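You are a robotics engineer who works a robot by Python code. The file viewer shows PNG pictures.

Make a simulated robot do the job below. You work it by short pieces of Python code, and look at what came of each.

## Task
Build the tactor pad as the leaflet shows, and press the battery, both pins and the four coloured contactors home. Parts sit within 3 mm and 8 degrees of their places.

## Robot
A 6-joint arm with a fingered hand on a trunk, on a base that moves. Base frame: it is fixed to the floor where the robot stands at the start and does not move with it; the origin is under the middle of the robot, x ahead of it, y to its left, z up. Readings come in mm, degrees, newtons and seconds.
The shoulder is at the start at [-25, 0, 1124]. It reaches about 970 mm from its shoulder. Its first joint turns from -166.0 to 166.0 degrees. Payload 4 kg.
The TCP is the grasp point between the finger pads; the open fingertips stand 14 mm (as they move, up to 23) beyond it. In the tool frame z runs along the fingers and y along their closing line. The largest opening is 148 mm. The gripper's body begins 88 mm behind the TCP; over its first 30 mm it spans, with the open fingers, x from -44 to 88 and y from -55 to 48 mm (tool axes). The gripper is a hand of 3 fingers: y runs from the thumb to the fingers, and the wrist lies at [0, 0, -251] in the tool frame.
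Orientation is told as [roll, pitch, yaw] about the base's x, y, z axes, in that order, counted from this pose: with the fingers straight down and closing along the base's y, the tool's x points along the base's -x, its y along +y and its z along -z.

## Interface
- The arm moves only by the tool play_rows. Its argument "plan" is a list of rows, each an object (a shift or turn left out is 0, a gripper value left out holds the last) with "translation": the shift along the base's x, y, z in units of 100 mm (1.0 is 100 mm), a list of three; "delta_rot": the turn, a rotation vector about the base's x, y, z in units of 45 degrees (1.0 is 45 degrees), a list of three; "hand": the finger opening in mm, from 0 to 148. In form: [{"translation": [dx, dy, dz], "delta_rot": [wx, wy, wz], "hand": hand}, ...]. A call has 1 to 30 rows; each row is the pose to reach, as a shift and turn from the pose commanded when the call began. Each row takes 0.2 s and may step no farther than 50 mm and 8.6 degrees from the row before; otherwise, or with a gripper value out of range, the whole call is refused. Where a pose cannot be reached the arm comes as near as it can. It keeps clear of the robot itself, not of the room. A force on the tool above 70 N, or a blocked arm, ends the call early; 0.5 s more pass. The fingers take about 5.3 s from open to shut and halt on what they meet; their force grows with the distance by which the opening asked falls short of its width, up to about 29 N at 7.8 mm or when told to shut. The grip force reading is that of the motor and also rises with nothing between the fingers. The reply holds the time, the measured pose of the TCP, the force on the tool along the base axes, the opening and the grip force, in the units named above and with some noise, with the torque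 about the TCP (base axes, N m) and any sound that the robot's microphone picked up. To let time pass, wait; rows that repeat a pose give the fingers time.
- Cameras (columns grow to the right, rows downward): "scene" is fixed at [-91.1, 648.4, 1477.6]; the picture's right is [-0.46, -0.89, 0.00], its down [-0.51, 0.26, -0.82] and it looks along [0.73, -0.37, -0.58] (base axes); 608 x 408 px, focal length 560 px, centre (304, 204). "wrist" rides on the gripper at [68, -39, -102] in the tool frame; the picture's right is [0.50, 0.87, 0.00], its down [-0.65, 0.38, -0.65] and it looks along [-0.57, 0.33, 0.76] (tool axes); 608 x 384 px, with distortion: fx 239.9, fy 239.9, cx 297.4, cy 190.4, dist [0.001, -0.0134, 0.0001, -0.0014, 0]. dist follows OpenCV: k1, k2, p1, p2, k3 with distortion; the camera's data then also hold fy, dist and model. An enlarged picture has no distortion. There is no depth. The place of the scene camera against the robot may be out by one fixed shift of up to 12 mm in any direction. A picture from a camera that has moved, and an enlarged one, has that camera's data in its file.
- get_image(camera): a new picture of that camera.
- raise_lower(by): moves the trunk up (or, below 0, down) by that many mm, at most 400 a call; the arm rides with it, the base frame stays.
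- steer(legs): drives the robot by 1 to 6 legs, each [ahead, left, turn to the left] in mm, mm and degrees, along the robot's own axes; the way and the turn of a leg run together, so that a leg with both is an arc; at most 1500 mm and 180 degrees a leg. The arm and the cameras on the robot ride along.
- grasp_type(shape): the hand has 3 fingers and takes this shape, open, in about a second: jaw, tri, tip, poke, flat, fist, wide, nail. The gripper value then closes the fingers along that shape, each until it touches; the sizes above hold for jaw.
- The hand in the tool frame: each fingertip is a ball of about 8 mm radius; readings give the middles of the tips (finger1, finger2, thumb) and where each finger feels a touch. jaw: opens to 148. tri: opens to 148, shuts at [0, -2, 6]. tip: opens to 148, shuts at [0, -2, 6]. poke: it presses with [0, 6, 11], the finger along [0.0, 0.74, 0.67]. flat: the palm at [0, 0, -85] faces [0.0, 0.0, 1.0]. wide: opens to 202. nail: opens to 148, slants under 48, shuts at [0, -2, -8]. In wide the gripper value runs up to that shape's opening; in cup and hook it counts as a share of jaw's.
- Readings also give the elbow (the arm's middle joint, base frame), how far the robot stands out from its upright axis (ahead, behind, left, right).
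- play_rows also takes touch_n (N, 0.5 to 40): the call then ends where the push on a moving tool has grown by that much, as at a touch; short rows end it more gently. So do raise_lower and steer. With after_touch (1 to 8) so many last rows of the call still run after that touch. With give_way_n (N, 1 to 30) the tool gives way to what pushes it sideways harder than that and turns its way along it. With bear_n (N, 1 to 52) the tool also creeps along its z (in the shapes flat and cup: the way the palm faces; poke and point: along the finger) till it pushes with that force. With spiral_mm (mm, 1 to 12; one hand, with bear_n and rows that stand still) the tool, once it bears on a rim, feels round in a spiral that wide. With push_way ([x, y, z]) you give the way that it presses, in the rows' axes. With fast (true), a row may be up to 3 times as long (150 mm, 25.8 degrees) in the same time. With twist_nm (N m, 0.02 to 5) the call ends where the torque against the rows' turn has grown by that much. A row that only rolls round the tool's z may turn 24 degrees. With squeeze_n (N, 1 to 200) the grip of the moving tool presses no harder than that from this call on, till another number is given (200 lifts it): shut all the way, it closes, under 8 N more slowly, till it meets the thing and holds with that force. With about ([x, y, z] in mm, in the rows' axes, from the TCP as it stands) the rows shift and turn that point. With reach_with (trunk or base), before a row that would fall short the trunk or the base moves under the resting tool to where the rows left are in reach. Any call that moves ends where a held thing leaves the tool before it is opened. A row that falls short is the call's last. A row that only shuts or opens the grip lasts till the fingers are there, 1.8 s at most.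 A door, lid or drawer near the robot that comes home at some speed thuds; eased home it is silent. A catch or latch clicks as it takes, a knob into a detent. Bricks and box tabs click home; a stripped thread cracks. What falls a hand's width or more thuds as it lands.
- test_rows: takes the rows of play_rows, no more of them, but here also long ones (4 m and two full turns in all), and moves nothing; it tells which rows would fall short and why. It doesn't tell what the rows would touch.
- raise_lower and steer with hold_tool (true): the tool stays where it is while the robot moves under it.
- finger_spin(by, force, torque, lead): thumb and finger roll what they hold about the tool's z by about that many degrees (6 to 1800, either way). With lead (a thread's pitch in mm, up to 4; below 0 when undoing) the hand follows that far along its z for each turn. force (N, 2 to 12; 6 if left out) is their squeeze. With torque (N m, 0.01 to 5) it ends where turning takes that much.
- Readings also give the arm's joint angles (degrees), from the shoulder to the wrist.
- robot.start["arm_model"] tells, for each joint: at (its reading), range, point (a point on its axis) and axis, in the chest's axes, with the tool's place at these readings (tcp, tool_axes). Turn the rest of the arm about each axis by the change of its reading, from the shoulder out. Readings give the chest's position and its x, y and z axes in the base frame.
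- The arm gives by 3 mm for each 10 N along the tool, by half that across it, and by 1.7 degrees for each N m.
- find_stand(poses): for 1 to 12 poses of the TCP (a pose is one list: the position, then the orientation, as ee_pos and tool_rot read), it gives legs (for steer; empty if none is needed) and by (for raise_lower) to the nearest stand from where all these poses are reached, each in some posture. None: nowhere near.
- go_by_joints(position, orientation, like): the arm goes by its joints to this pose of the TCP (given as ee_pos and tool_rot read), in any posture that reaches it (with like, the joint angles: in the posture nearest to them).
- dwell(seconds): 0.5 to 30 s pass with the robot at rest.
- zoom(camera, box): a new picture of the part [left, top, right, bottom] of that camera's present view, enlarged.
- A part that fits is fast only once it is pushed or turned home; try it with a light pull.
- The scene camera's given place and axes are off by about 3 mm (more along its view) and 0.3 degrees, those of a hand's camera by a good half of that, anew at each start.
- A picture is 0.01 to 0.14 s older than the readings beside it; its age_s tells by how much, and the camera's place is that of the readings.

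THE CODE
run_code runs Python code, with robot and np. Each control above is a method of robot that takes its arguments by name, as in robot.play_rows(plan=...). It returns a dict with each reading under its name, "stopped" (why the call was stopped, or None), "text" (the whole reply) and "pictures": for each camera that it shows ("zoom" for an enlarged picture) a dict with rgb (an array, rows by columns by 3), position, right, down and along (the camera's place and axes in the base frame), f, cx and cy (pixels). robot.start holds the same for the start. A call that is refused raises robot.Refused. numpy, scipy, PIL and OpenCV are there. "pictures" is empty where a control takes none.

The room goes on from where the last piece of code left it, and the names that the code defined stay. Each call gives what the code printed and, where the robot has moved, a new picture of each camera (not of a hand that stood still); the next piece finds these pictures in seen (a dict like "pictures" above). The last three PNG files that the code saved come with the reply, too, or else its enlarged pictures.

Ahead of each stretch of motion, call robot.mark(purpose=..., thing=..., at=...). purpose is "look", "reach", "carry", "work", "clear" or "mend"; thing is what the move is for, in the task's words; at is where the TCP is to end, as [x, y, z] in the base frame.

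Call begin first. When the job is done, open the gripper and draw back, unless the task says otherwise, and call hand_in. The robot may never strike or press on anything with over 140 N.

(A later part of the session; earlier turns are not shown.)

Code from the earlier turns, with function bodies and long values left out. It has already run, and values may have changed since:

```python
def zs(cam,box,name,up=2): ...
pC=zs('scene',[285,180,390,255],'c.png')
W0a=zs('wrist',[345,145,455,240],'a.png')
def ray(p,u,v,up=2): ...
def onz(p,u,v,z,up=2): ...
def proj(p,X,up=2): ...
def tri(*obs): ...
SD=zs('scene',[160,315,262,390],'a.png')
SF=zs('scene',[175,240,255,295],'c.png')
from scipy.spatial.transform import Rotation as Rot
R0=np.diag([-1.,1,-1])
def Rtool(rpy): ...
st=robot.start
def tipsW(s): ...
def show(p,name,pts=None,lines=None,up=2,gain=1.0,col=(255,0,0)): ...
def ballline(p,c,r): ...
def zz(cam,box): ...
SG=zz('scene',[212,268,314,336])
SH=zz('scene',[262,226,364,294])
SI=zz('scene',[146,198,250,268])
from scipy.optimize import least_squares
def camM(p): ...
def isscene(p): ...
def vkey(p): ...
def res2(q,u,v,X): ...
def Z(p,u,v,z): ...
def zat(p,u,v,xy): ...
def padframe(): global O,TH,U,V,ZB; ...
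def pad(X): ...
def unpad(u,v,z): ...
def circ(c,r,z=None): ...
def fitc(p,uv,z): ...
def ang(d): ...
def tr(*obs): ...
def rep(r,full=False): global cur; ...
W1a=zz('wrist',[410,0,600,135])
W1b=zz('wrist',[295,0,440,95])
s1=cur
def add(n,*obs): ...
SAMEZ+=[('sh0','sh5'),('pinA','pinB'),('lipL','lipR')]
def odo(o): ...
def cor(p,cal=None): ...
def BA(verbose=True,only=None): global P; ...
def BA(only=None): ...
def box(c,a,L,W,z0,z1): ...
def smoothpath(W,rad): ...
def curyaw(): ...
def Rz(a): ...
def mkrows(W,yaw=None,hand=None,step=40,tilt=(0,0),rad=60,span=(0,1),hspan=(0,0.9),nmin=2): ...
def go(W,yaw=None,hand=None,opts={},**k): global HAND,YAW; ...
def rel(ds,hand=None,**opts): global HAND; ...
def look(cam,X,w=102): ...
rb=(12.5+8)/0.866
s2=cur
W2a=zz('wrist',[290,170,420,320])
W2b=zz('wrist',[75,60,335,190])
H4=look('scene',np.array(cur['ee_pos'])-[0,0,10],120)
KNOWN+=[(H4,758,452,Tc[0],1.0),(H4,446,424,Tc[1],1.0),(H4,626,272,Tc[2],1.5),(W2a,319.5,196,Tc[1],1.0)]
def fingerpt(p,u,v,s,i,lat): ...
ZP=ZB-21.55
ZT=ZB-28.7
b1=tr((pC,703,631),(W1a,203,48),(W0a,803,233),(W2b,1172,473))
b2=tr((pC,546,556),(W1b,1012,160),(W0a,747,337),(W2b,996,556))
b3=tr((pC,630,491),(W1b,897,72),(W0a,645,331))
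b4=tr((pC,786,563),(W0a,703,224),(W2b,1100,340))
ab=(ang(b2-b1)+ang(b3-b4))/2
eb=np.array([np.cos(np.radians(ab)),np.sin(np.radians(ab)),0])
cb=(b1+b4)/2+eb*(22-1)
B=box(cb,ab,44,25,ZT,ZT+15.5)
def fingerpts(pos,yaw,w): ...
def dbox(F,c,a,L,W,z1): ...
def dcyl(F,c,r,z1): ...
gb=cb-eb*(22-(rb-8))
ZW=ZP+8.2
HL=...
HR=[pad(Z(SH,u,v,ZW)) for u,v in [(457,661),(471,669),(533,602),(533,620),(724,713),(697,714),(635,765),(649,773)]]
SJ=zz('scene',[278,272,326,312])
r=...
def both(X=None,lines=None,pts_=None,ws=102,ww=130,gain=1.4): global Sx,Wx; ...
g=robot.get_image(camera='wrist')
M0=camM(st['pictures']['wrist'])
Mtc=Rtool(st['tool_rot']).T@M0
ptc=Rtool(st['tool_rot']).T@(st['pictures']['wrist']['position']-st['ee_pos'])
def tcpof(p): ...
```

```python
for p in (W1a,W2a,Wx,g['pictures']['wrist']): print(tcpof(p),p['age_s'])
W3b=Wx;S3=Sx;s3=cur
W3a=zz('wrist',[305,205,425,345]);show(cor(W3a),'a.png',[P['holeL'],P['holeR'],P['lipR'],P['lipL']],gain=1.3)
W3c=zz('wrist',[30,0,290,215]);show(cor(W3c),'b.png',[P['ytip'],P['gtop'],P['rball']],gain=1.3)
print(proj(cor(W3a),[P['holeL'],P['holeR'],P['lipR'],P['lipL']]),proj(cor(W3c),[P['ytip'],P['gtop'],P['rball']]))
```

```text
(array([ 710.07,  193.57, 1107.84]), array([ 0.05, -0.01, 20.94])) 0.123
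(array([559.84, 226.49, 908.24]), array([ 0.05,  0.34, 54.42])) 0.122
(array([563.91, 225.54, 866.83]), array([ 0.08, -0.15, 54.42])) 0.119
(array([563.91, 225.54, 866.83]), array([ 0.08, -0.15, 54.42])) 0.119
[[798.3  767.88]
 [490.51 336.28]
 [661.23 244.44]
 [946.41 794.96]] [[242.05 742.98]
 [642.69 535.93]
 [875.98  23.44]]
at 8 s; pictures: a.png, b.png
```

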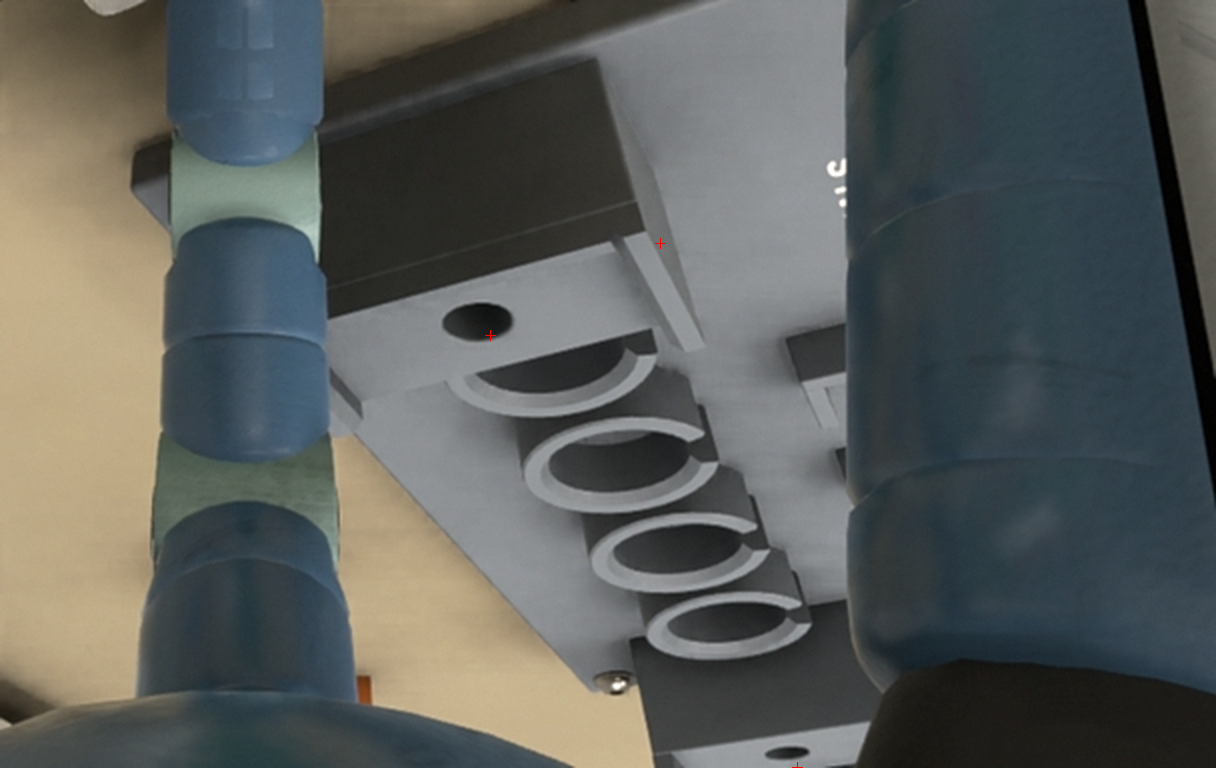

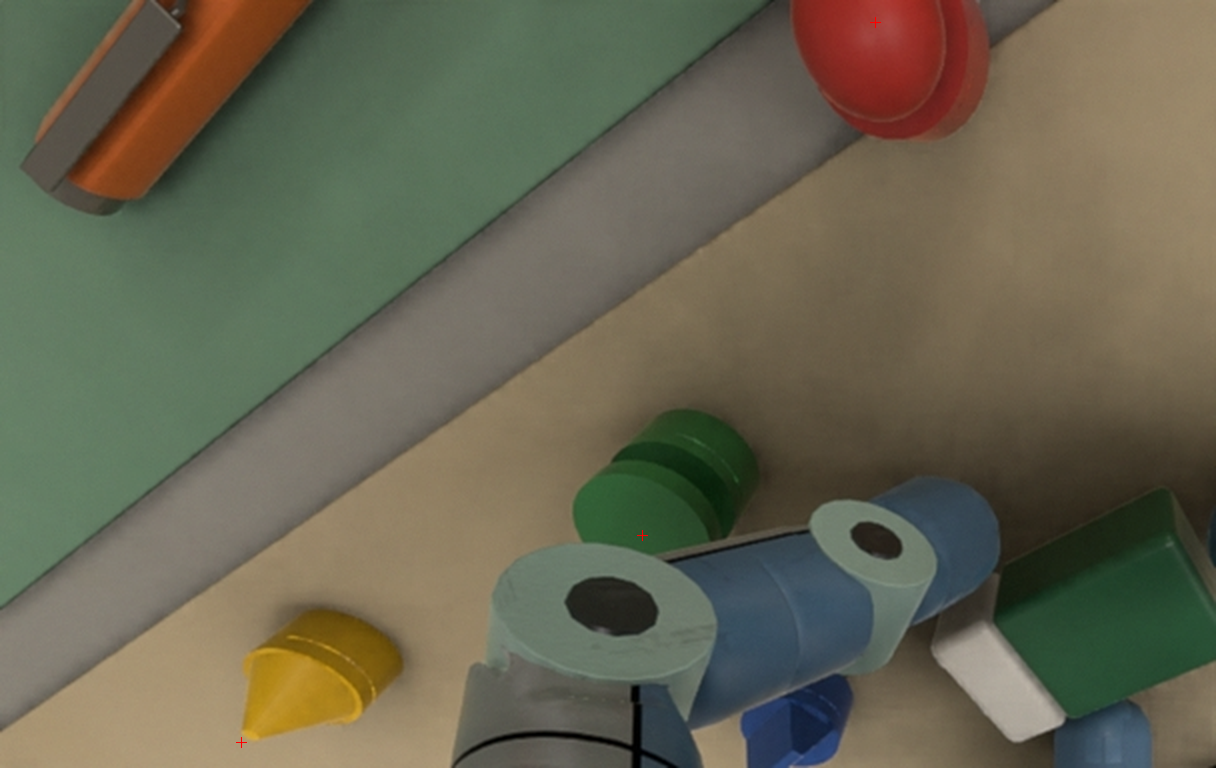

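```python
VS=np.array([.8,.8,.8,.1,.1,.1])
add('holeR',(W3a,478,322.5));add('holeL',(W3a,787,753));add('lipR',(W3a,646,232));add('ytip',(W3c,250,736))
add('b1',(pC,703,631),(W1a,203,48),(W2b,1172,473),(W3b,846,461));add('b2',(pC,546,556),(W1b,1012,160),(W2b,996,556),(W3b,511,600));add('b4',(pC,786,563),(W2b,1100,340),(W3b,715,240))
for k in range(len(KNOWN)):
    if KNOWN[k][0]['rgb'].shape[0]==408: KNOWN[k]=KNOWN[k][:4]+(1.6,)
KNOWN=[k for k in KNOWN if k[0]['rgb'].shape[0]==408]
BA(['holeL','holeR','ytip','lipR','b1','b2','b4'])
pn=np.array([68,-39,-102.])
for p,s in ((W0a,st),(W1a,s1),(W2a,s2),(W3a,s3)):
    R=Rtool(s['tool_rot']);q=cor(p)
    print('cam in tool',R.T@(p['position']-s['ee_pos']),'ee',s['ee_pos'],'given',p['position']-R@pn,'located',q['position']-R@pn,Rot.from_matrix(q['M']@Mtc.T@R0.T).as_euler('xyz',degrees=True),s['tool_rot'],s['joint angles'],s['chest position'])
print('cmd d1',np.array([561.62,227.51,908.85])-s1['ee_pos'],'d2',gb-s2['ee_pos'])
```

```text
cost 22.4 scene [ 0.15  5.52 -3.8   0.02  0.38 -0.08] wrist [-0.84 -0.28 -0.17  0.27 -0.08 -0.18] odo [ 1.46  0.34 -0.08] 
sd [2.68 1.63 2.81 0.1  0.15 0.11 1.09 0.93 0.83 0.1  0.12 0.13 1.22 1.77 0.13] known [1.59 0.16 1.17 0.93 0.73 1.07 0.73 1.19 1.11]
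pad [507.44 375.25 881.89] 22.079403888140675 175.80846406434617
ytip [706.74 229.77 875.78] [0.08 0.2  0.03 0.12 0.16]
holeR [540.48 293.79 881.9 ] [0.03 0.08 0.06 0.09 0.03]
holeL [474.4  456.71 881.89] [0.05 0.32 0.04 0.08 0.11]
lipR [523.41 270.93 885.86] [0.13 0.15 0.19 0.12]
b1 [542.77 232.1  867.81] [0.05 0.36 0.25 0.05]
b2 [570.34 244.51 867.75] [0.62 0.13 0.24 0.13]
b4 [552.02 211.24 867.94] [0.4  0.02 0.15]
cam in tool [  66.6  -38.1 -104.1] ee [500.2, -50.7, 1109.3] given [ 501.6  -49.8 1111.4] located [ 502.85  -51.03 1110.59] [-0.28  0.19 -0.  ] [0.0, 0.0, 0.0] [5.8, 17.0, 0.0, 86.2, 0.8, 69.1, -96.1] [-54.5, 0.1, 1128.5]
cam in tool [  67.16  -38.62 -101.37] ee [710.4, 194.3, 1110.6] given [ 711.05  194.96 1109.97] located [ 711.83  193.98 1109.77] [-0.26  0.14 21.01] [0.1, 0.0, 20.9] [5.8, 17.0, 0.0, 86.2, 0.8, 69.1, -96.1] [174.2, 42.8, 1128.7]
cam in tool [  68.    -38.72 -103.38] ee [560.3, 227.9, 908.9] given [560.07 228.07 910.28] located [561.42 227.94 909.88] [-0.32  0.5  54.54] [-0.1, 0.3, 54.5] [-5.3, 18.4, 0.0, 125.0, -1.8, 29.2, -116.7] [174.0, 42.8, 1128.7]
cam in tool [  67.12  -40.51 -101.35] ee [562.4, 227.5, 869.7] given [564.15 227.34 869.06] located [564.24 226.62 870.41] [-0.19 -0.07 54.5 ] [0.0, -0.3, 54.5] [-4.8, 23.9, 0.0, 125.4, -1.3, 22.9, -117.6] [174.1, 42.8, 1128.7]
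cmd d1 [-148.78   33.21 -201.75] d2 [  0.7   -0.57 -38.17]
at 8 s; pictures: none, as the robot has not moved
```

```python
r=rel([[-1.4,0.6,0.5]]*4,hand=22,squeeze_n=10)
both(lines=box(cb,ab,44,25,ZT,ZT+15.2),ww=170)
```

```text
time: 9.3 | ee_pos: [561.1, 228.4, 870.7] | tool_rot: [0.0, -0.3, 54.5] | force: [0.4, 0.6, -0.6] | mean force: [0.08, 0.07, 0.16] | ft_torque: [0.01, 0.02, 0.01] | grip_width: 28.1 | finger_force: 9.1 | fingertips: [[15.9, 8.4, 4.7], [-17.9, 10.9, 6.2], [0.5, -21.2, 5.5]] | touch: [[12.6, 6.3, 5.0], [-15.7, 7.4, 6.4], [-3.4, -16.4, 5.4]] | joints allow a turn about the tool's z of: [290.0, -50.0]
at 9 s; pictures: scene, wrist, a.png, b.png
```

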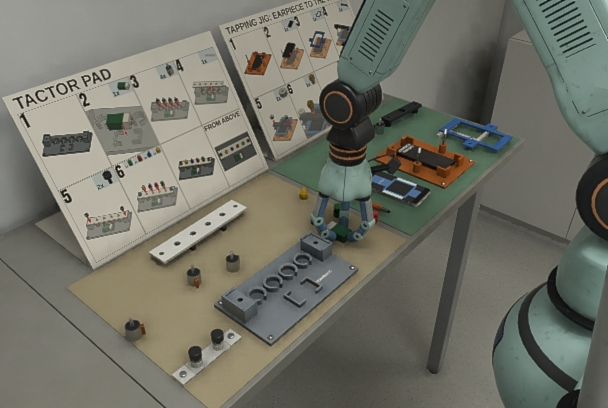

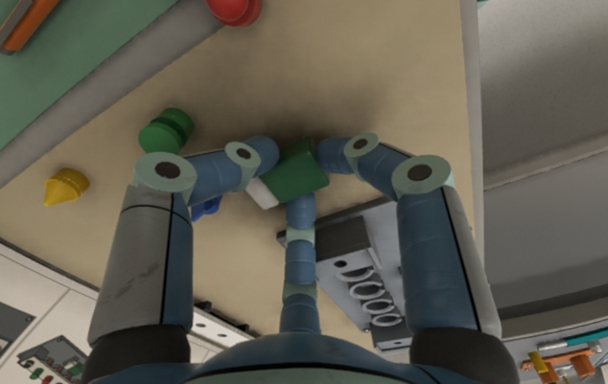

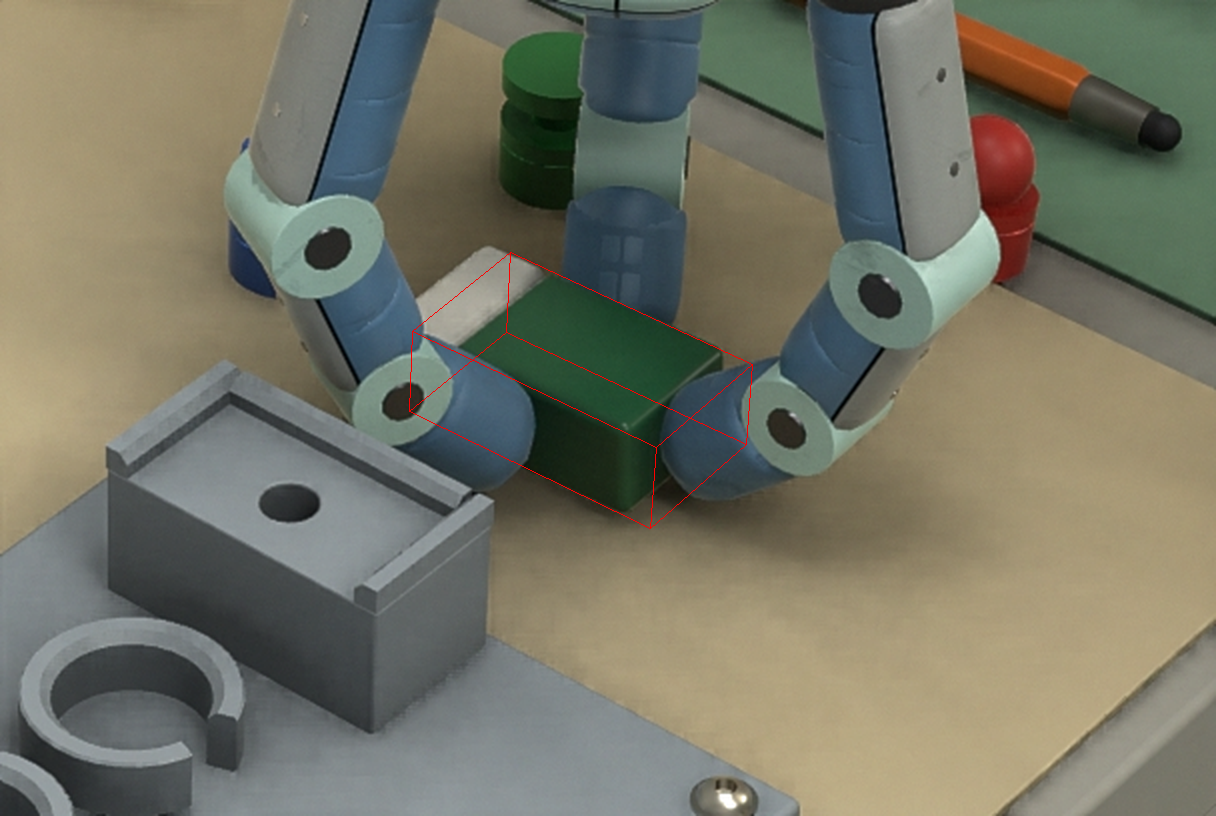

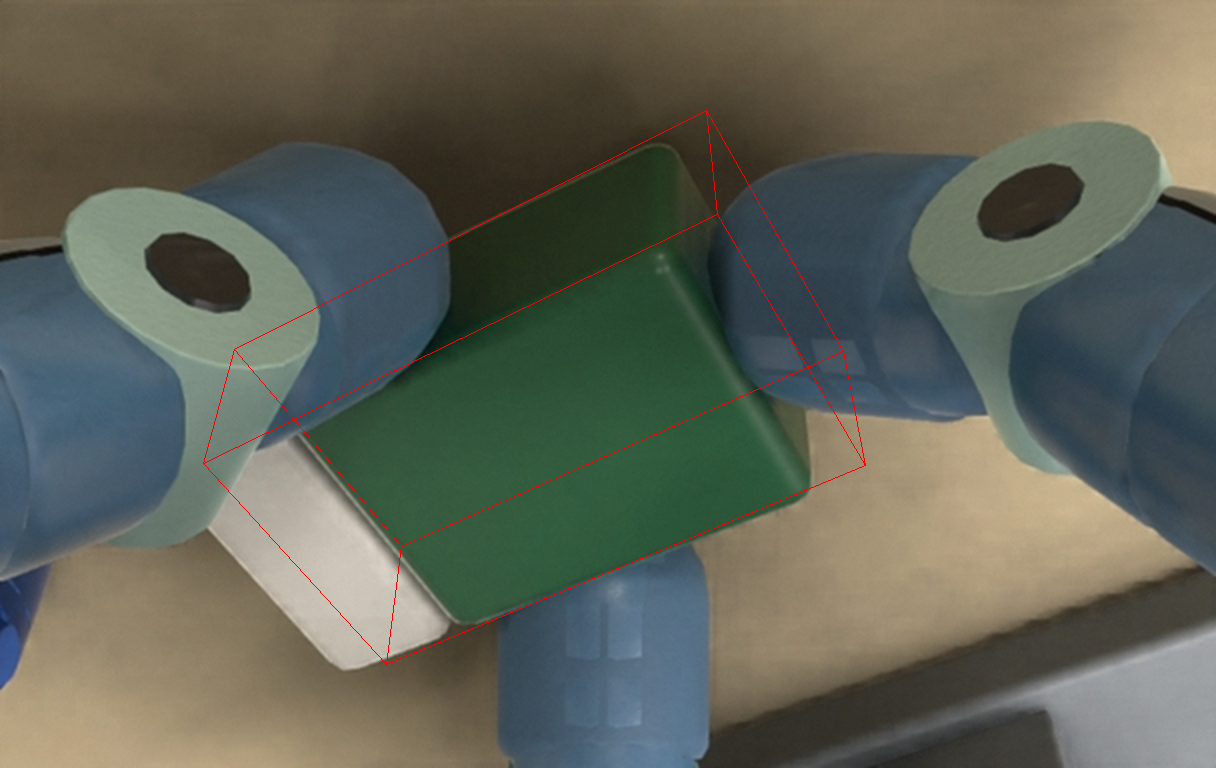

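```python
ZP=ZB-21.6;ZT=ZB-28.75;ZW=ZP+9
HL=[pad(Z(SJ,u,v,ZP)) for u,v in [(599,271),(703,190),(877,436),(393,432),(233,535),(566,741),(697,620),(1030,350)]];print(np.array(HL)[:,:2].T)
pb=unpad(-12.2,-48,0);pb[2]=gb[2]+7.15
robot.mark(purpose='carry',thing='battery',at=pb.tolist())
c0=np.array(cur['ee_pos'])
r=go([c0+[0,0,62],np.r_[pb[:2],c0[2]+62],pb+[0,0,15]],yaw=TH-60,span=(0.15,0.92),rad=40)
def padbox(u0,u1,v0,v1,z0,z1): return box(unpad((u0+u1)/2,(v0+v1)/2,0),TH-90,u1-u0,v1-v0,z0,z1)
hold=padbox(-24.4,24.4,-61.8,-34.2,ZP,ZW)
both(unpad(0,-48,-8),lines=hold+padbox(-23.5,20.5,-60.5,-35.5,ZP+15,ZP+30.2),ww=200,ws=80)
```

```text
[[ 11.83  24.05  11.9  -11.82 -27.93 -27.73 -11.92  26.8 ]
 [-34.12 -34.34 -61.95 -33.72 -31.86 -64.82 -64.14 -64.92]]
17 rows; err [-0.87  0.69  2.92]
time: 13.1 | ee_pos: [457.5, 369.2, 895.8] | tool_rot: [0.2, 0.1, -38.1] | force: [0.2, 0.3, -0.4] | ft_torque: [-0.01, 0.03, -0.02] | grip_width: 30.0 | finger_force: 7.1 | fingertips: [[16.9, 9.5, 4.7], [-18.7, 10.3, 4.8], [0.5, -22.3, 5.0]] | touch: [[11.0, 5.0, 5.4], [-16.0, 5.3, 6.1], [-2.7, -17.2, 4.5]] | joints allow a turn about the tool's z of: [160.0, -180.0]
at 13 s; pictures: scene, wrist, a.png, b.png
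```

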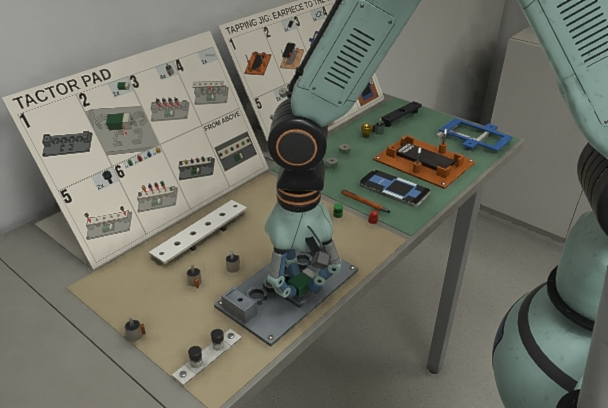

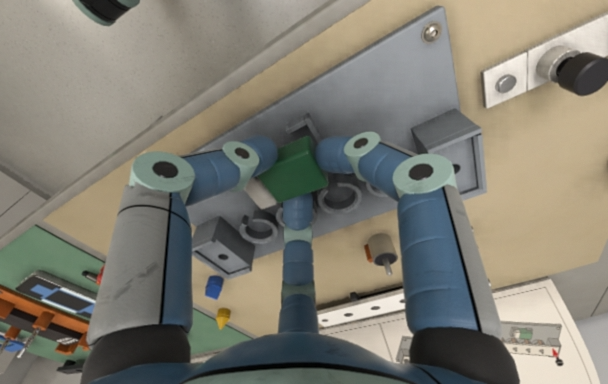

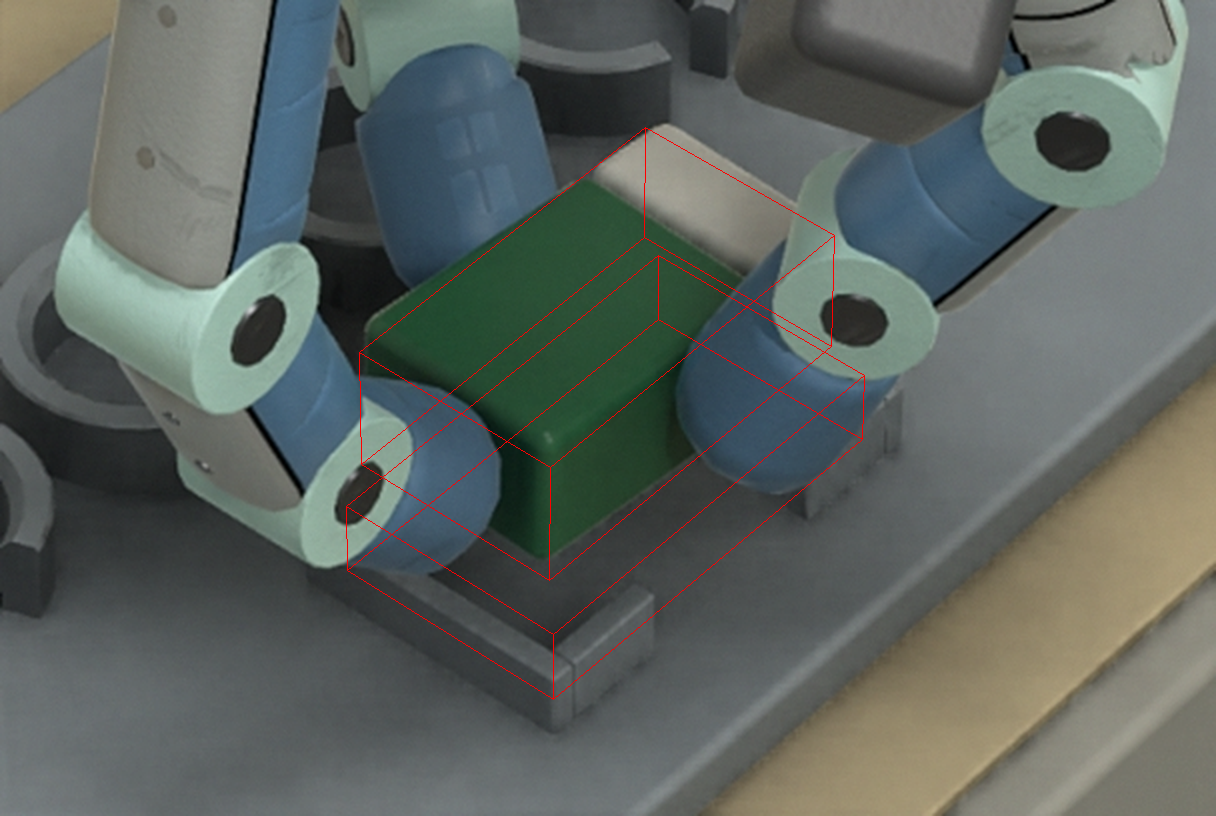

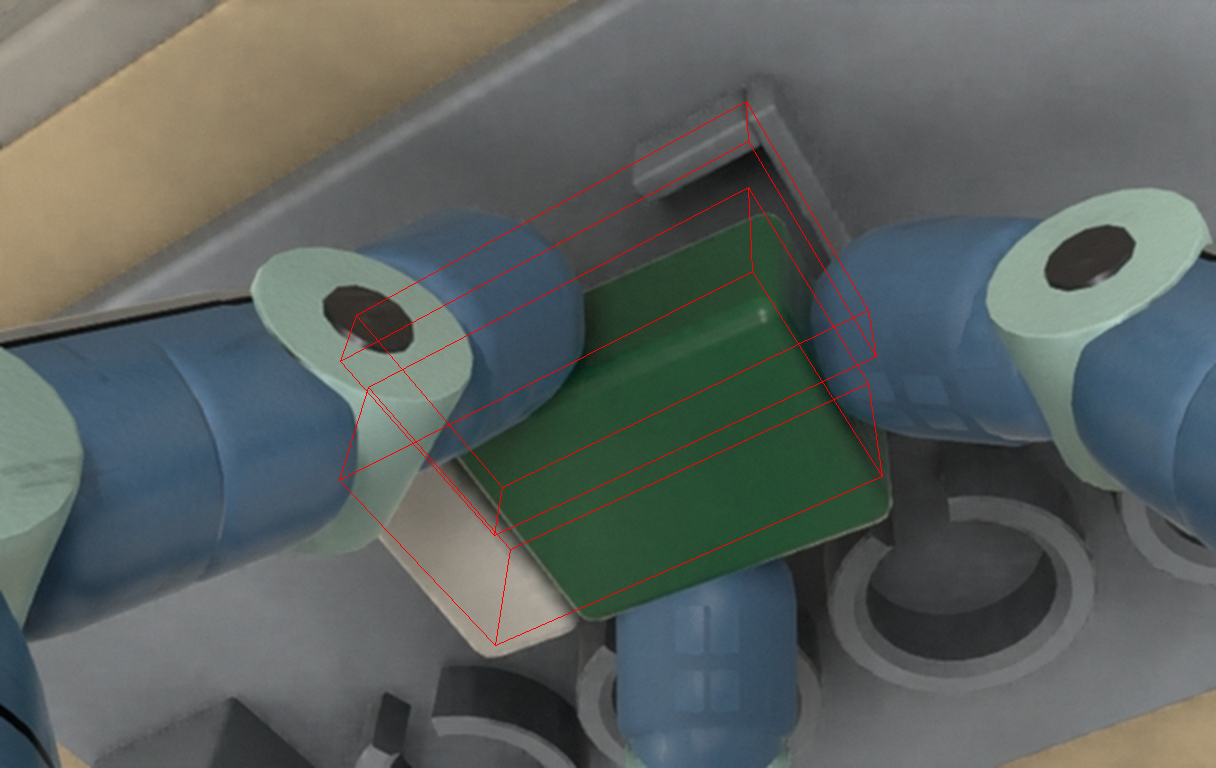

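```python
S4=Sx;W4=Wx;s4=cur
W4a=zz('wrist',[400,0,608,205]);L=[P[n] for n in('holeL','lipL','pinA','hs1')];show(cor(W4a),'a.png',L,gain=1.3);print(proj(cor(W4a),L))
W4b=zz('wrist',[185,195,405,335]);L=[P[n] for n in('holeR','ytip','sh2','sh3','sh4')];show(cor(W4b),'b.png',L,gain=1.3);print(proj(cor(W4b),L))
print(W4['position']-Rtool(cur['tool_rot'])@pn,cur['ee_pos'])
```

```text
[[ 519.12  642.74]
 [ 614.98  502.27]
 [1035.15  320.33]
 [ 705.85  357.54]]
[[ 211.44  329.6 ]
 [ 197.07  727.04]
 [1200.15  571.42]
 [1041.24  610.76]
 [ 894.46  646.72]]
[458.86 368.72 895.72] [457.5, 369.2, 895.8]
at 13 s; pictures: a.png, b.png
```

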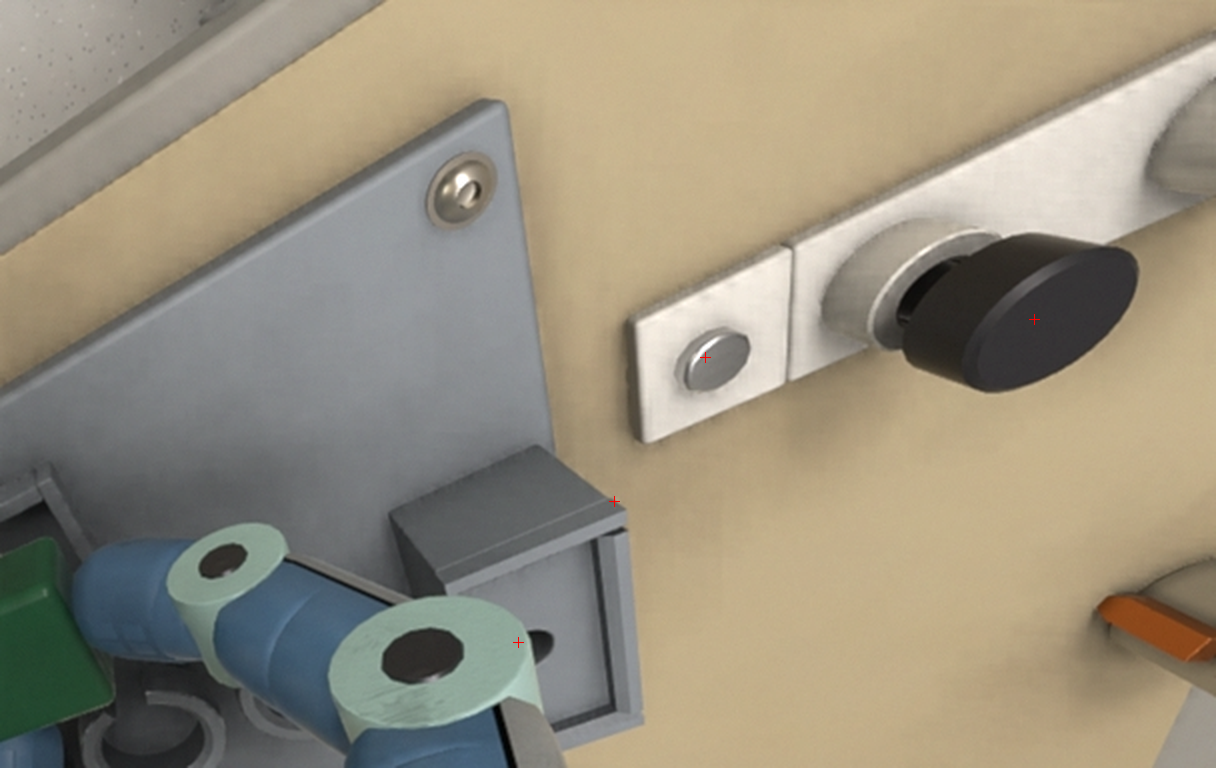

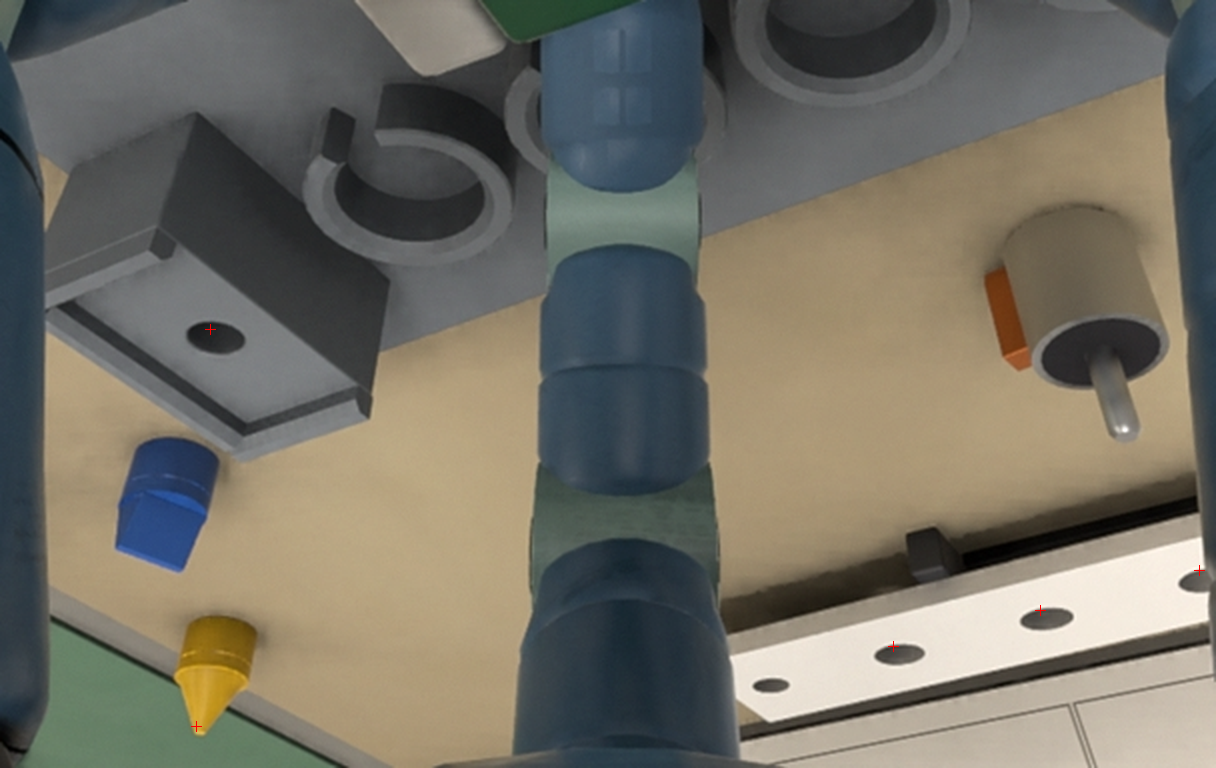

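```python
from scipy.ndimage import gaussian_filter,map_coordinates
add('holeR',(W4b,216.5,338));add('ytip',(W4b,201,733));add('sh3',(W4b,1047,618.5));add('sh4',(W4b,899.5,654));add('sh5',(W4b,771,685.5))
add('lipL',(W4a,627,510));add('pinA',(W4a,1055,322));add('hs1',(W4a,718,362))
add('t3top',(SF,864.5,274),(W4b,1101,353));add('t3tip',(SF,856,170),(W4b,1125,437));SAMEZ+=[('t3top','t4top'),('t3tip','t4tip')]
BA(['holeL','holeR','ytip','lipL','pinA','hs1','t3top','t3tip','sh3']);ZP=ZB-21.6;ZT=ZB-28.75;ZW=ZP+9
def snap(p,uv,rng=4):
    im=gaussian_filter(p['rgb'].astype(float),(0.8,0.8,0));gy,gx=np.gradient(im,axis=(0,1));out=[]
    for u,v in uv:
        x,y=u/2-.5,v/2-.5;i,j=int(round(y)),int(round(x));sl=np.s_[max(i-3,0):i+4,max(j-3,0):j+4]
        a,b=gx[sl].ravel(),gy[sl].ravel();w,E=np.linalg.eigh([[a@a,a@b],[a@b,b@b]]);n=E[:,1]
        t=np.linspace(-rng/2,rng/2,41);g=0
        for k in (-1,0,1):
            c=[y+t*n[1]+k*n[0],x+t*n[0]-k*n[1]]
            g=g+sum((map_coordinates(gx[...,ch],c,order=2)*n[0]+map_coordinates(gy[...,ch],c,order=2)*n[1])**2 for ch in range(3))
        tb=t[np.argmax(g)];out.append((u+2*tb*n[0],v+2*tb*n[1]))
    return out
def sdbox(h,r):
    def f(X):
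        q=np.abs(X)-(np.array(h)-r);return np.linalg.norm(np.maximum(q,0),axis=-1)+np.minimum(q.max(-1),0)-r
    return f
def silres(sd,c,R,rays):
    o=(rays[:,0]-c)@R;d=rays[:,1]@R;t0=-(o*d).sum(1);lo,hi=t0-130,t0+130
    for _ in range(50):
        a=lo+(hi-lo)*.382;b=lo+(hi-lo)*.618;m=sd(o+d*a[:,None])<sd(o+d*b[:,None]);hi=np.where(m,b,hi);lo=np.where(m,lo,a)
    return sd(o+d*lo[:,None])
def rays(p,uv,s=True):
    q=cor(p);return np.array([ray(q,u,v) for u,v in (snap(p,uv) if s else uv)])
# battery size from the pictures on the mat
Rm=np.concatenate([rays(pC,[(520,495),(560,467),(660,500),(760,546),(787,600),(765,660),(725,693),(670,694),(570,644),(481,570)]),rays(W3b,[(420,258),(660,139),(560,594),(820,485),(410,652),(470,627),(260,523),(360,638),(853,420)]),rays(W1b,[(1050,108),(1110,25),(975,226),(870,30),(820,115)]),rays(W2b,[(940,378),(1070,305),(1040,542),(1150,489)])])
def fb(x): return silres(sdbox(x[3:6]/2,x[6]),np.array([x[0],x[1],ZT+x[5]/2]),Rz(x[2]).as_matrix(),Rm)
s=least_squares(fb,[cb[0],cb[1],ab,44,25,15.2,1.5],diff_step=1e-5,loss='soft_l1',f_scale=.2);print(s.x,s.fun);BD=s.x[3:6];BR=s.x[6]
Rh=np.concatenate([rays(S4,[(400,297),(500,232),(620,147),(700,141),(780,190),(570,543),(680,463),(505,537),(364,345)]),rays(W4,[(600,286),(740,220),(620,616),(860,526),(510,655),(400,558),(470,640),(890,470)])])
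def fitbat(Rh,z0,zs=1.0):
    def fb(x): return np.r_[silres(sdbox(BD/2,BR),unpad(x[0],x[1],x[2]+ZP-ZB+BD[2]/2),(Rz(TH-90)*Rot.from_rotvec(np.radians(x[3:]))).as_matrix(),Rh)/.15,(x[2]-z0)/zs]
    s=least_squares(fb,[-1.5,-48,z0,.1,.1,.1],diff_step=1e-4,loss='soft_l1');print(s.x,'sd',np.sqrt(np.diag(np.linalg.inv(s.jac.T@s.jac))),s.fun);return s.x
x=fitbat(Rh,18,2)
```

```text
cost 25.9 scene [-0.08  5.54 -2.99  0.04  0.38 -0.05] wrist [-1.15 -0.47  0.23  0.24 -0.12 -0.17] odo [ 1.41  0.61 -0.06] 
sd [2.22 1.3  2.35 0.08 0.13 0.1  0.78 0.74 0.76 0.09 0.11 0.12 1.14 1.63 0.12] known [1.54 0.3  1.03 0.85 0.72 1.04 0.48 0.98 1.33]
pad [507.93 375.26 881.94] 22.053449482604982 175.68418760661544
ytip [707.06 229.79 875.85] [0.14 0.17 0.05 0.12 0.17 0.13]
holeR [540.91 293.85 881.93] [0.04 0.09 0.07 0.1  0.02 0.06]
holeL [474.95 456.68 881.95] [0.06 0.4  0.05 0.06 0.1 ]
hs1 [437.66 487.96 858.16] [0.05 0.33 0.05]
sh3 [692.8  430.81 866.91] [0.02 0.02 0.03]
pinA [428.51 509.88 883.21] [0.06 0.5  0.29]
lipL [446.64 461.26 886.11] [0.14 0.42 0.17]
t3top [576.16 429.77 873.86] [0.04 0.12]
t3tip [576.19 429.55 888.77] [0.13 0.19]
[567.17 230.42  23.94  44.16  25.43  14.54  -2.51] [-0.04 -0.04 -0.07 -0.04 -0.31  0.33  0.2   0.17  0.17 -0.49 -0.    0.02  0.04 -0.05  0.05  0.04  0.17  0.16 -0.13 -0.13  0.03  0.1   0.01  0.04
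  0.08  0.02 -0.06 -0.07]
[ -2.16 -49.44  18.7    2.12   2.08  -2.68] sd [0.27 0.3  0.41 1.57 0.73 0.55] [ 0.55 -0.53 -0.2  -0.75  0.33 -0.11  0.14  1.01 -0.22 -0.21  1.27  0.41  0.96  0.13  0.79 -0.1  -0.19  0.35]
at 13 s; pictures: none, as the robot has not moved
```

```python
BR=1.3
def fb(x): return silres(sdbox(x[3:6]/2,BR),np.array([x[0],x[1],ZT+x[6]+x[5]/2]),Rz(x[2]).as_matrix(),Rm)
s=least_squares(fb,[cb[0],cb[1],ab,44,25,15.2,0.1],diff_step=1e-5,loss='soft_l1',f_scale=.2);print(s.x,s.fun);BD=s.x[3:6]
x=fitbat(Rh,18,2)
def box6(c,R,D): return [L@R.T+c for L in box([0,0],0,D[0],D[1],-D[2]/2,D[2]/2)]
def batlines(x): return box6(unpad(x[0],x[1],x[2]+ZP-ZB+BD[2]/2),(Rz(TH-90)*Rot.from_rotvec(np.radians(x[3:]))).as_matrix(),BD)
hold=padbox(-24.4,24.4,-61.8,-34.2,ZP,ZW)
show(cor(S4),'a.png',None,batlines(x)+hold[1:2],gain=1.7);show(cor(W4),'b.png',None,batlines(x)+hold[1:2],gain=1.7);show(cor(SJ),'c.png',None,hold,gain=1.5)
```

```text
[567.11 230.42  23.97  44.38  25.37  16.59  -1.2 ] [-0.09 -0.1  -0.14 -0.12 -0.05  0.16 -0.03 -0.07 -0.08 -0.21 -0.04 -0.03  0.06 -0.06  0.06  0.05  0.23  0.21 -0.04 -0.09  0.12  0.2   0.04  0.08
  0.12  0.03 -0.02 -0.03]
[ -2.41 -49.44  17.73  -0.12   1.97  -2.92] sd [0.21 0.23 0.31 1.22 0.53 0.43] [ 0.34 -0.98 -0.28 -0.59 -0.66  0.16  0.28 -0.11  0.69 -0.33  1.93  0.44  0.89  0.21  0.7   0.92 -0.08 -0.13]
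at 13 s; pictures: a.png, b.png, c.png
```

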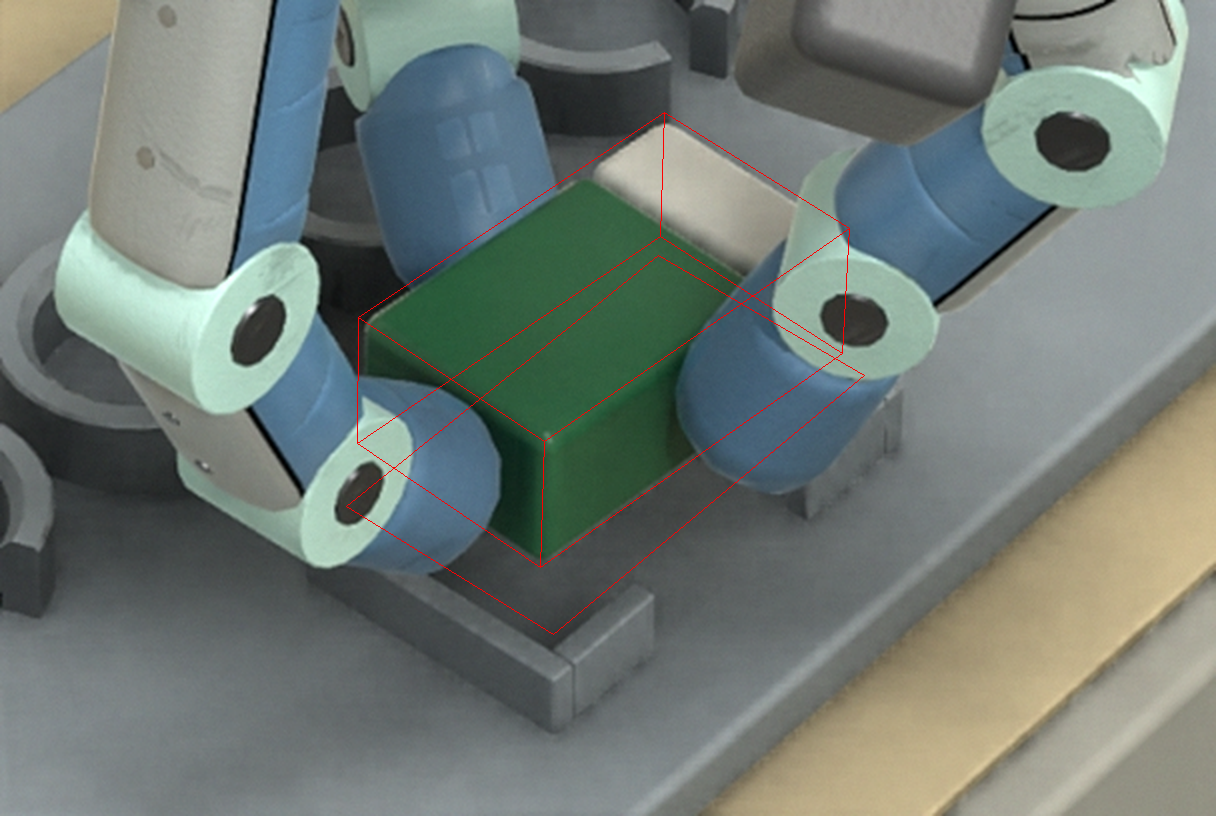

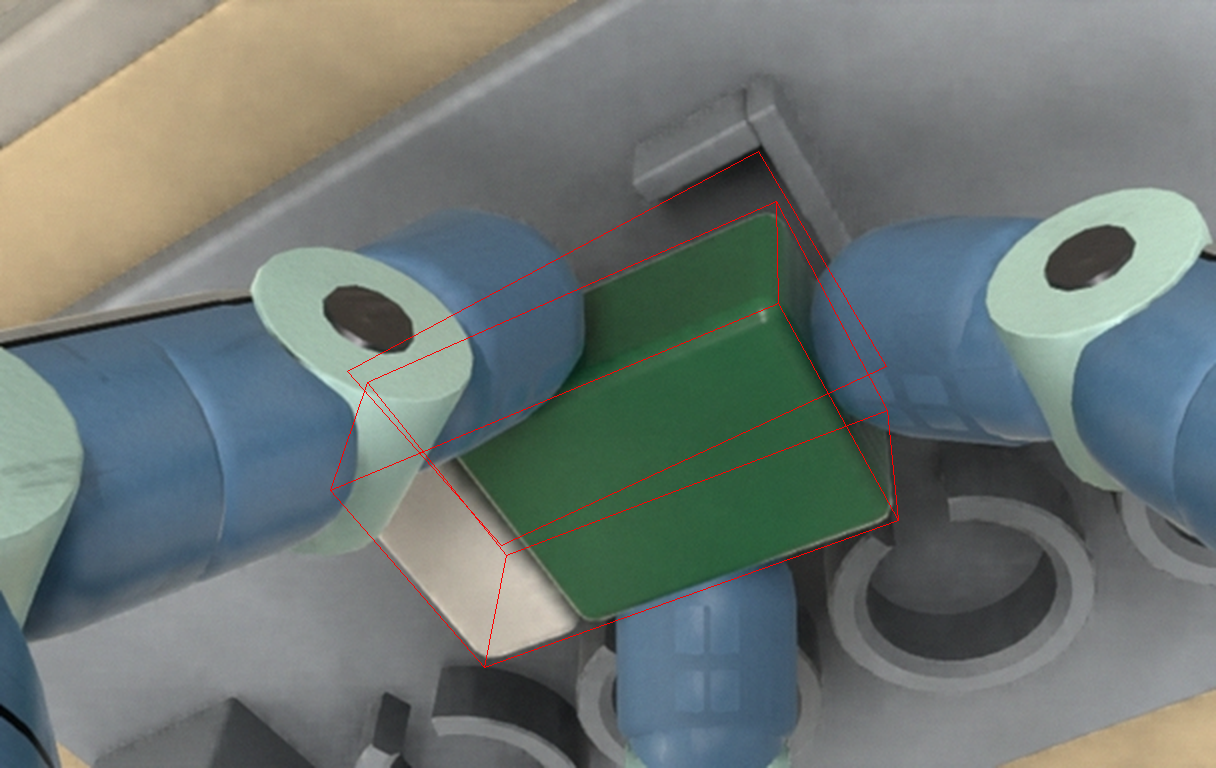

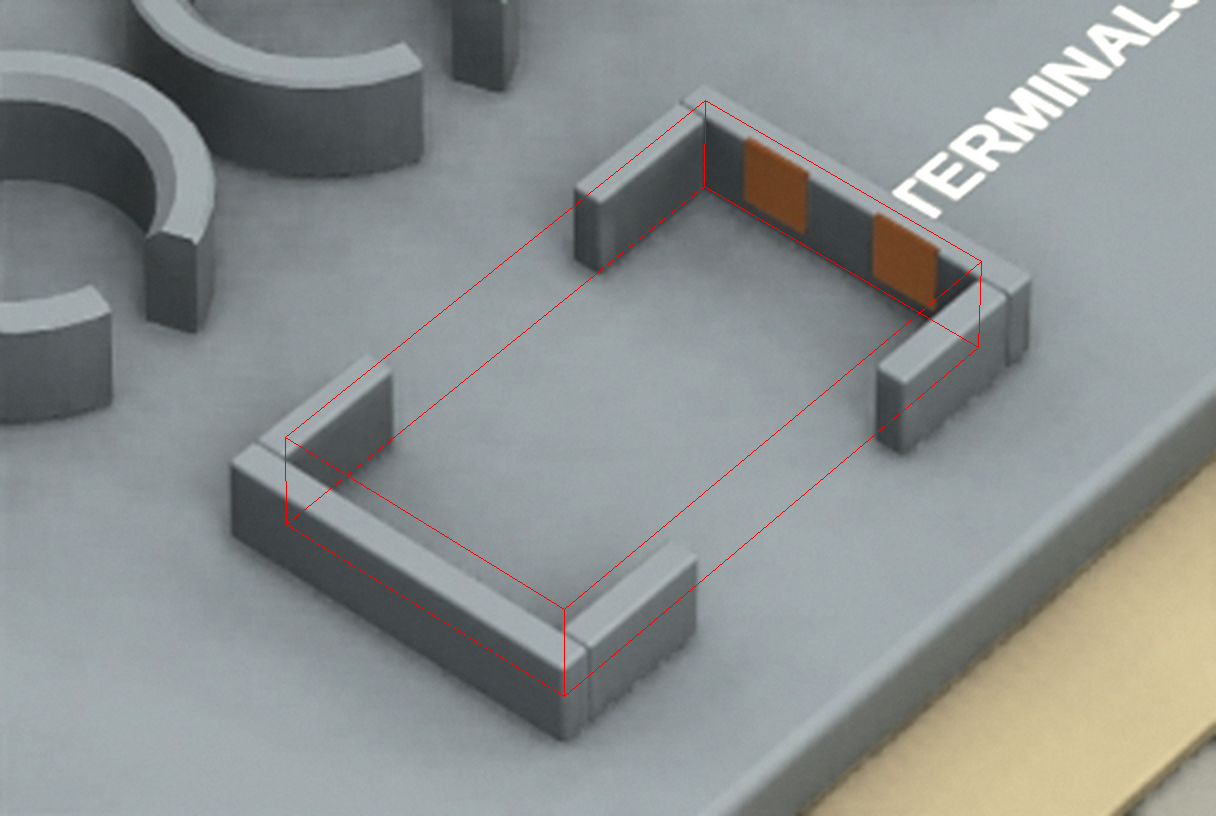

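```python
for o in ([(SJ,566,668),(W1a,820,287),(W4,772,108)],[(SJ,232,463),(W1a,686,416),(W2a,825,487)],[(SJ,1030,276),(W1a,703,157)],[(SJ,702,86),(W1a,561,298),(W2a,760,343),(W3a,802,381)],[(SJ,566,632),(W4,762,147)],
          [(SH,724,432),(W4b,198,113)],[(SH,459,287),(W4b,390,280)],[(SG,399,664),(W4a,537,445)],[(SH,836,343),(W3a,598,58),(W2a,581,48),(W1a,328,149)]):
    X,e=tri(*[(cor(p),u,v) for p,u,v in o]);print(pad(X),np.linalg.norm(e,axis=1))
```

```text
[-26.68 -64.02 -15.56] [0.14 0.46 0.41]
[-27.31 -31.65 -14.82] [0.3  0.14 0.17]
[ 27.41 -64.24 -14.72] [0. 0.]
[ 27.59 -31.51 -14.72] [0.33 0.59 0.41 0.1 ]
[-24.35 -61.5  -14.86] [0.3 0.3]
[ 90.29 -14.26 -36.12] [0. 0.]
[ 77.32  24.5  -22.28] [0. 0.]
[-102.43  -24.04  -21.89] [0. 0.]
[102.27 -24.41 -21.84] [0.14 0.28 0.1  0.41]
at 13 s; pictures: none, as the robot has not moved
```

```python
def findcirc(p,c,r,rng=2.5,axis=None,arc=(0,360)):
    # centre (2x px) of a known circle, by the shift that gathers the most edge
    q=cor(p);im=gaussian_filter(np.log(p['rgb'].astype(float)+12),(0.9,0.9,0));gy,gx=np.gradient(im,axis=(0,1))
    t=np.radians(np.linspace(arc[0],arc[1],72,endpoint=False));e=np.c_[np.cos(t),np.sin(t),0*t];e2=np.c_[-np.sin(t),np.cos(t),0*t]
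    if axis is not None:
        R=Rot.align_vectors([axis],[[0,0,1]])[0];e=R.apply(e);e2=R.apply(e2)
    a=proj(q,c+r*e,1)-.5;tg=proj(q,c+r*e+.01*e2,1)-.5-a;n=np.c_[tg[:,1],-tg[:,0]];n/=np.linalg.norm(n,axis=1)[:,None]
    k=q['f']/((c-q['position'])@q['along'])
    def sc(S):
        X=a[None]+S[:,None];co=[X[...,1],X[...,0]];g=0;h=0
        for ch in range(3):
            u=map_coordinates(gx[...,ch],co,order=1);v=map_coordinates(gy[...,ch],co,order=1);g=g+(u*n[:,0]+v*n[:,1])**2;h=h+(u*n[:,1]-v*n[:,0])**2
        return np.maximum(np.sqrt(g)-np.sqrt(h),0)
    R_=rng*k;S=np.array(np.meshgrid(np.arange(-R_,R_,1.),np.arange(-R_,R_,1.))).reshape(2,-1).T
    b=S[np.argmax(np.sqrt(np.minimum(sc(S),.12)).mean(1))]
    S=b+np.array(np.meshgrid(np.arange(-1.2,1.21,.15),np.arange(-1.2,1.21,.15))).reshape(2,-1).T;G=sc(S);i=np.argmax(np.sqrt(G).mean(1))
    return tuple(proj(q,c)[0]+2*S[i]),float((G[i]>.025).mean()),float(np.sqrt(G[i]).mean())
ZP=ZB-22;ZW=ZP+7.2;ZT=ZB-29.3
for nm,p,c,rs in [('holeR',SH,P['holeR'],np.arange(3.6,4.6,.1)),('holeR',W4b,P['holeR'],np.arange(3.6,4.6,.1)),('ring',W4b,unpad(53.7,0,-12),np.arange(15,16.6,.15)),('t3',W4b,P['t3top'],np.arange(9.2,10.3,.1)),('t3',SF,P['t3top'],np.arange(9.2,10.3,.1)),('sh',SI,P['sh3'],np.arange(5,6.6,.15)),('sh0',SI,P['sh0'],np.arange(3.8,5.2,.15)),('pin',SD,P['pinA'],np.arange(7.5,10.5,.25))]:
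    o=[findcirc(p,c,r_,1.5) for r_ in rs];i=np.argmax([x_[2] for x_ in o]);print(nm,round(rs[i],2),np.array(o[i][0]),o[i][1:],proj(cor(p),c)[0])
x4=x.copy();camb=cor(W4)
d=1.1*U+1.0*V
r=rel([[*(d*.5+[0,0,-3]),1.5],[*(d+[0,0,-6]),2.9],[*(d+[0,0,-8]),2.9]])
both(unpad(0,-48,-8),lines=batlines([-1.3,-47.9,10.1,0,2,0]),ww=200,ws=80,gain=1.7)
```

```text
holeR 4.2 [639.72 202.89] (1.0, 0.7263705910561314) [640.01 201.77]
holeR 4.3 [216.07 337.91] (1.0, 0.6761611626933076) [216.21 338.34]
ring 15.6 [408.15 200.65] (0.8472222222222222, 0.38333860286810023) [409.59 202.99]
t3 9.5 [1100.31  353.31] (0.9166666666666666, 0.5797719754125337) [1100.69  352.29]
t3 9.5 [864.35 274.49] (0.9166666666666666, 0.5683599277401448) [864.25 273.69]
sh 5.75 [724.24 300.07] (1.0, 0.7852632657449524) [723.89 299.53]
sh0 4.4 [184.72 647.81] (1.0, 0.7449084881370056) [184.58 647.08]
pin 9.0 [673.74 202.54] (0.9305555555555556, 0.5736534100222104) [674.06 195.46]
time: 14.1 | ee_pos: [458.6, 366.6, 886.2] | tool_rot: [0.1, 0.0, -35.4] | force: [-0.5, -0.2, -0.4] | ft_torque: [0.03, -0.02, 0.01] | grip_width: 30.0 | finger_force: 6.6 | fingertips: [[16.9, 9.5, 4.7], [-18.7, 10.3, 4.8], [0.5, -22.3, 5.0]] | touch: [[10.9, 4.9, 5.2], [-16.3, 5.7, 4.3], [-3.8, -16.7, 5.4]] | joints allow a turn about the tool's z of: [170.0, -170.0]
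at 14 s; pictures: scene, wrist, a.png, b.png
```

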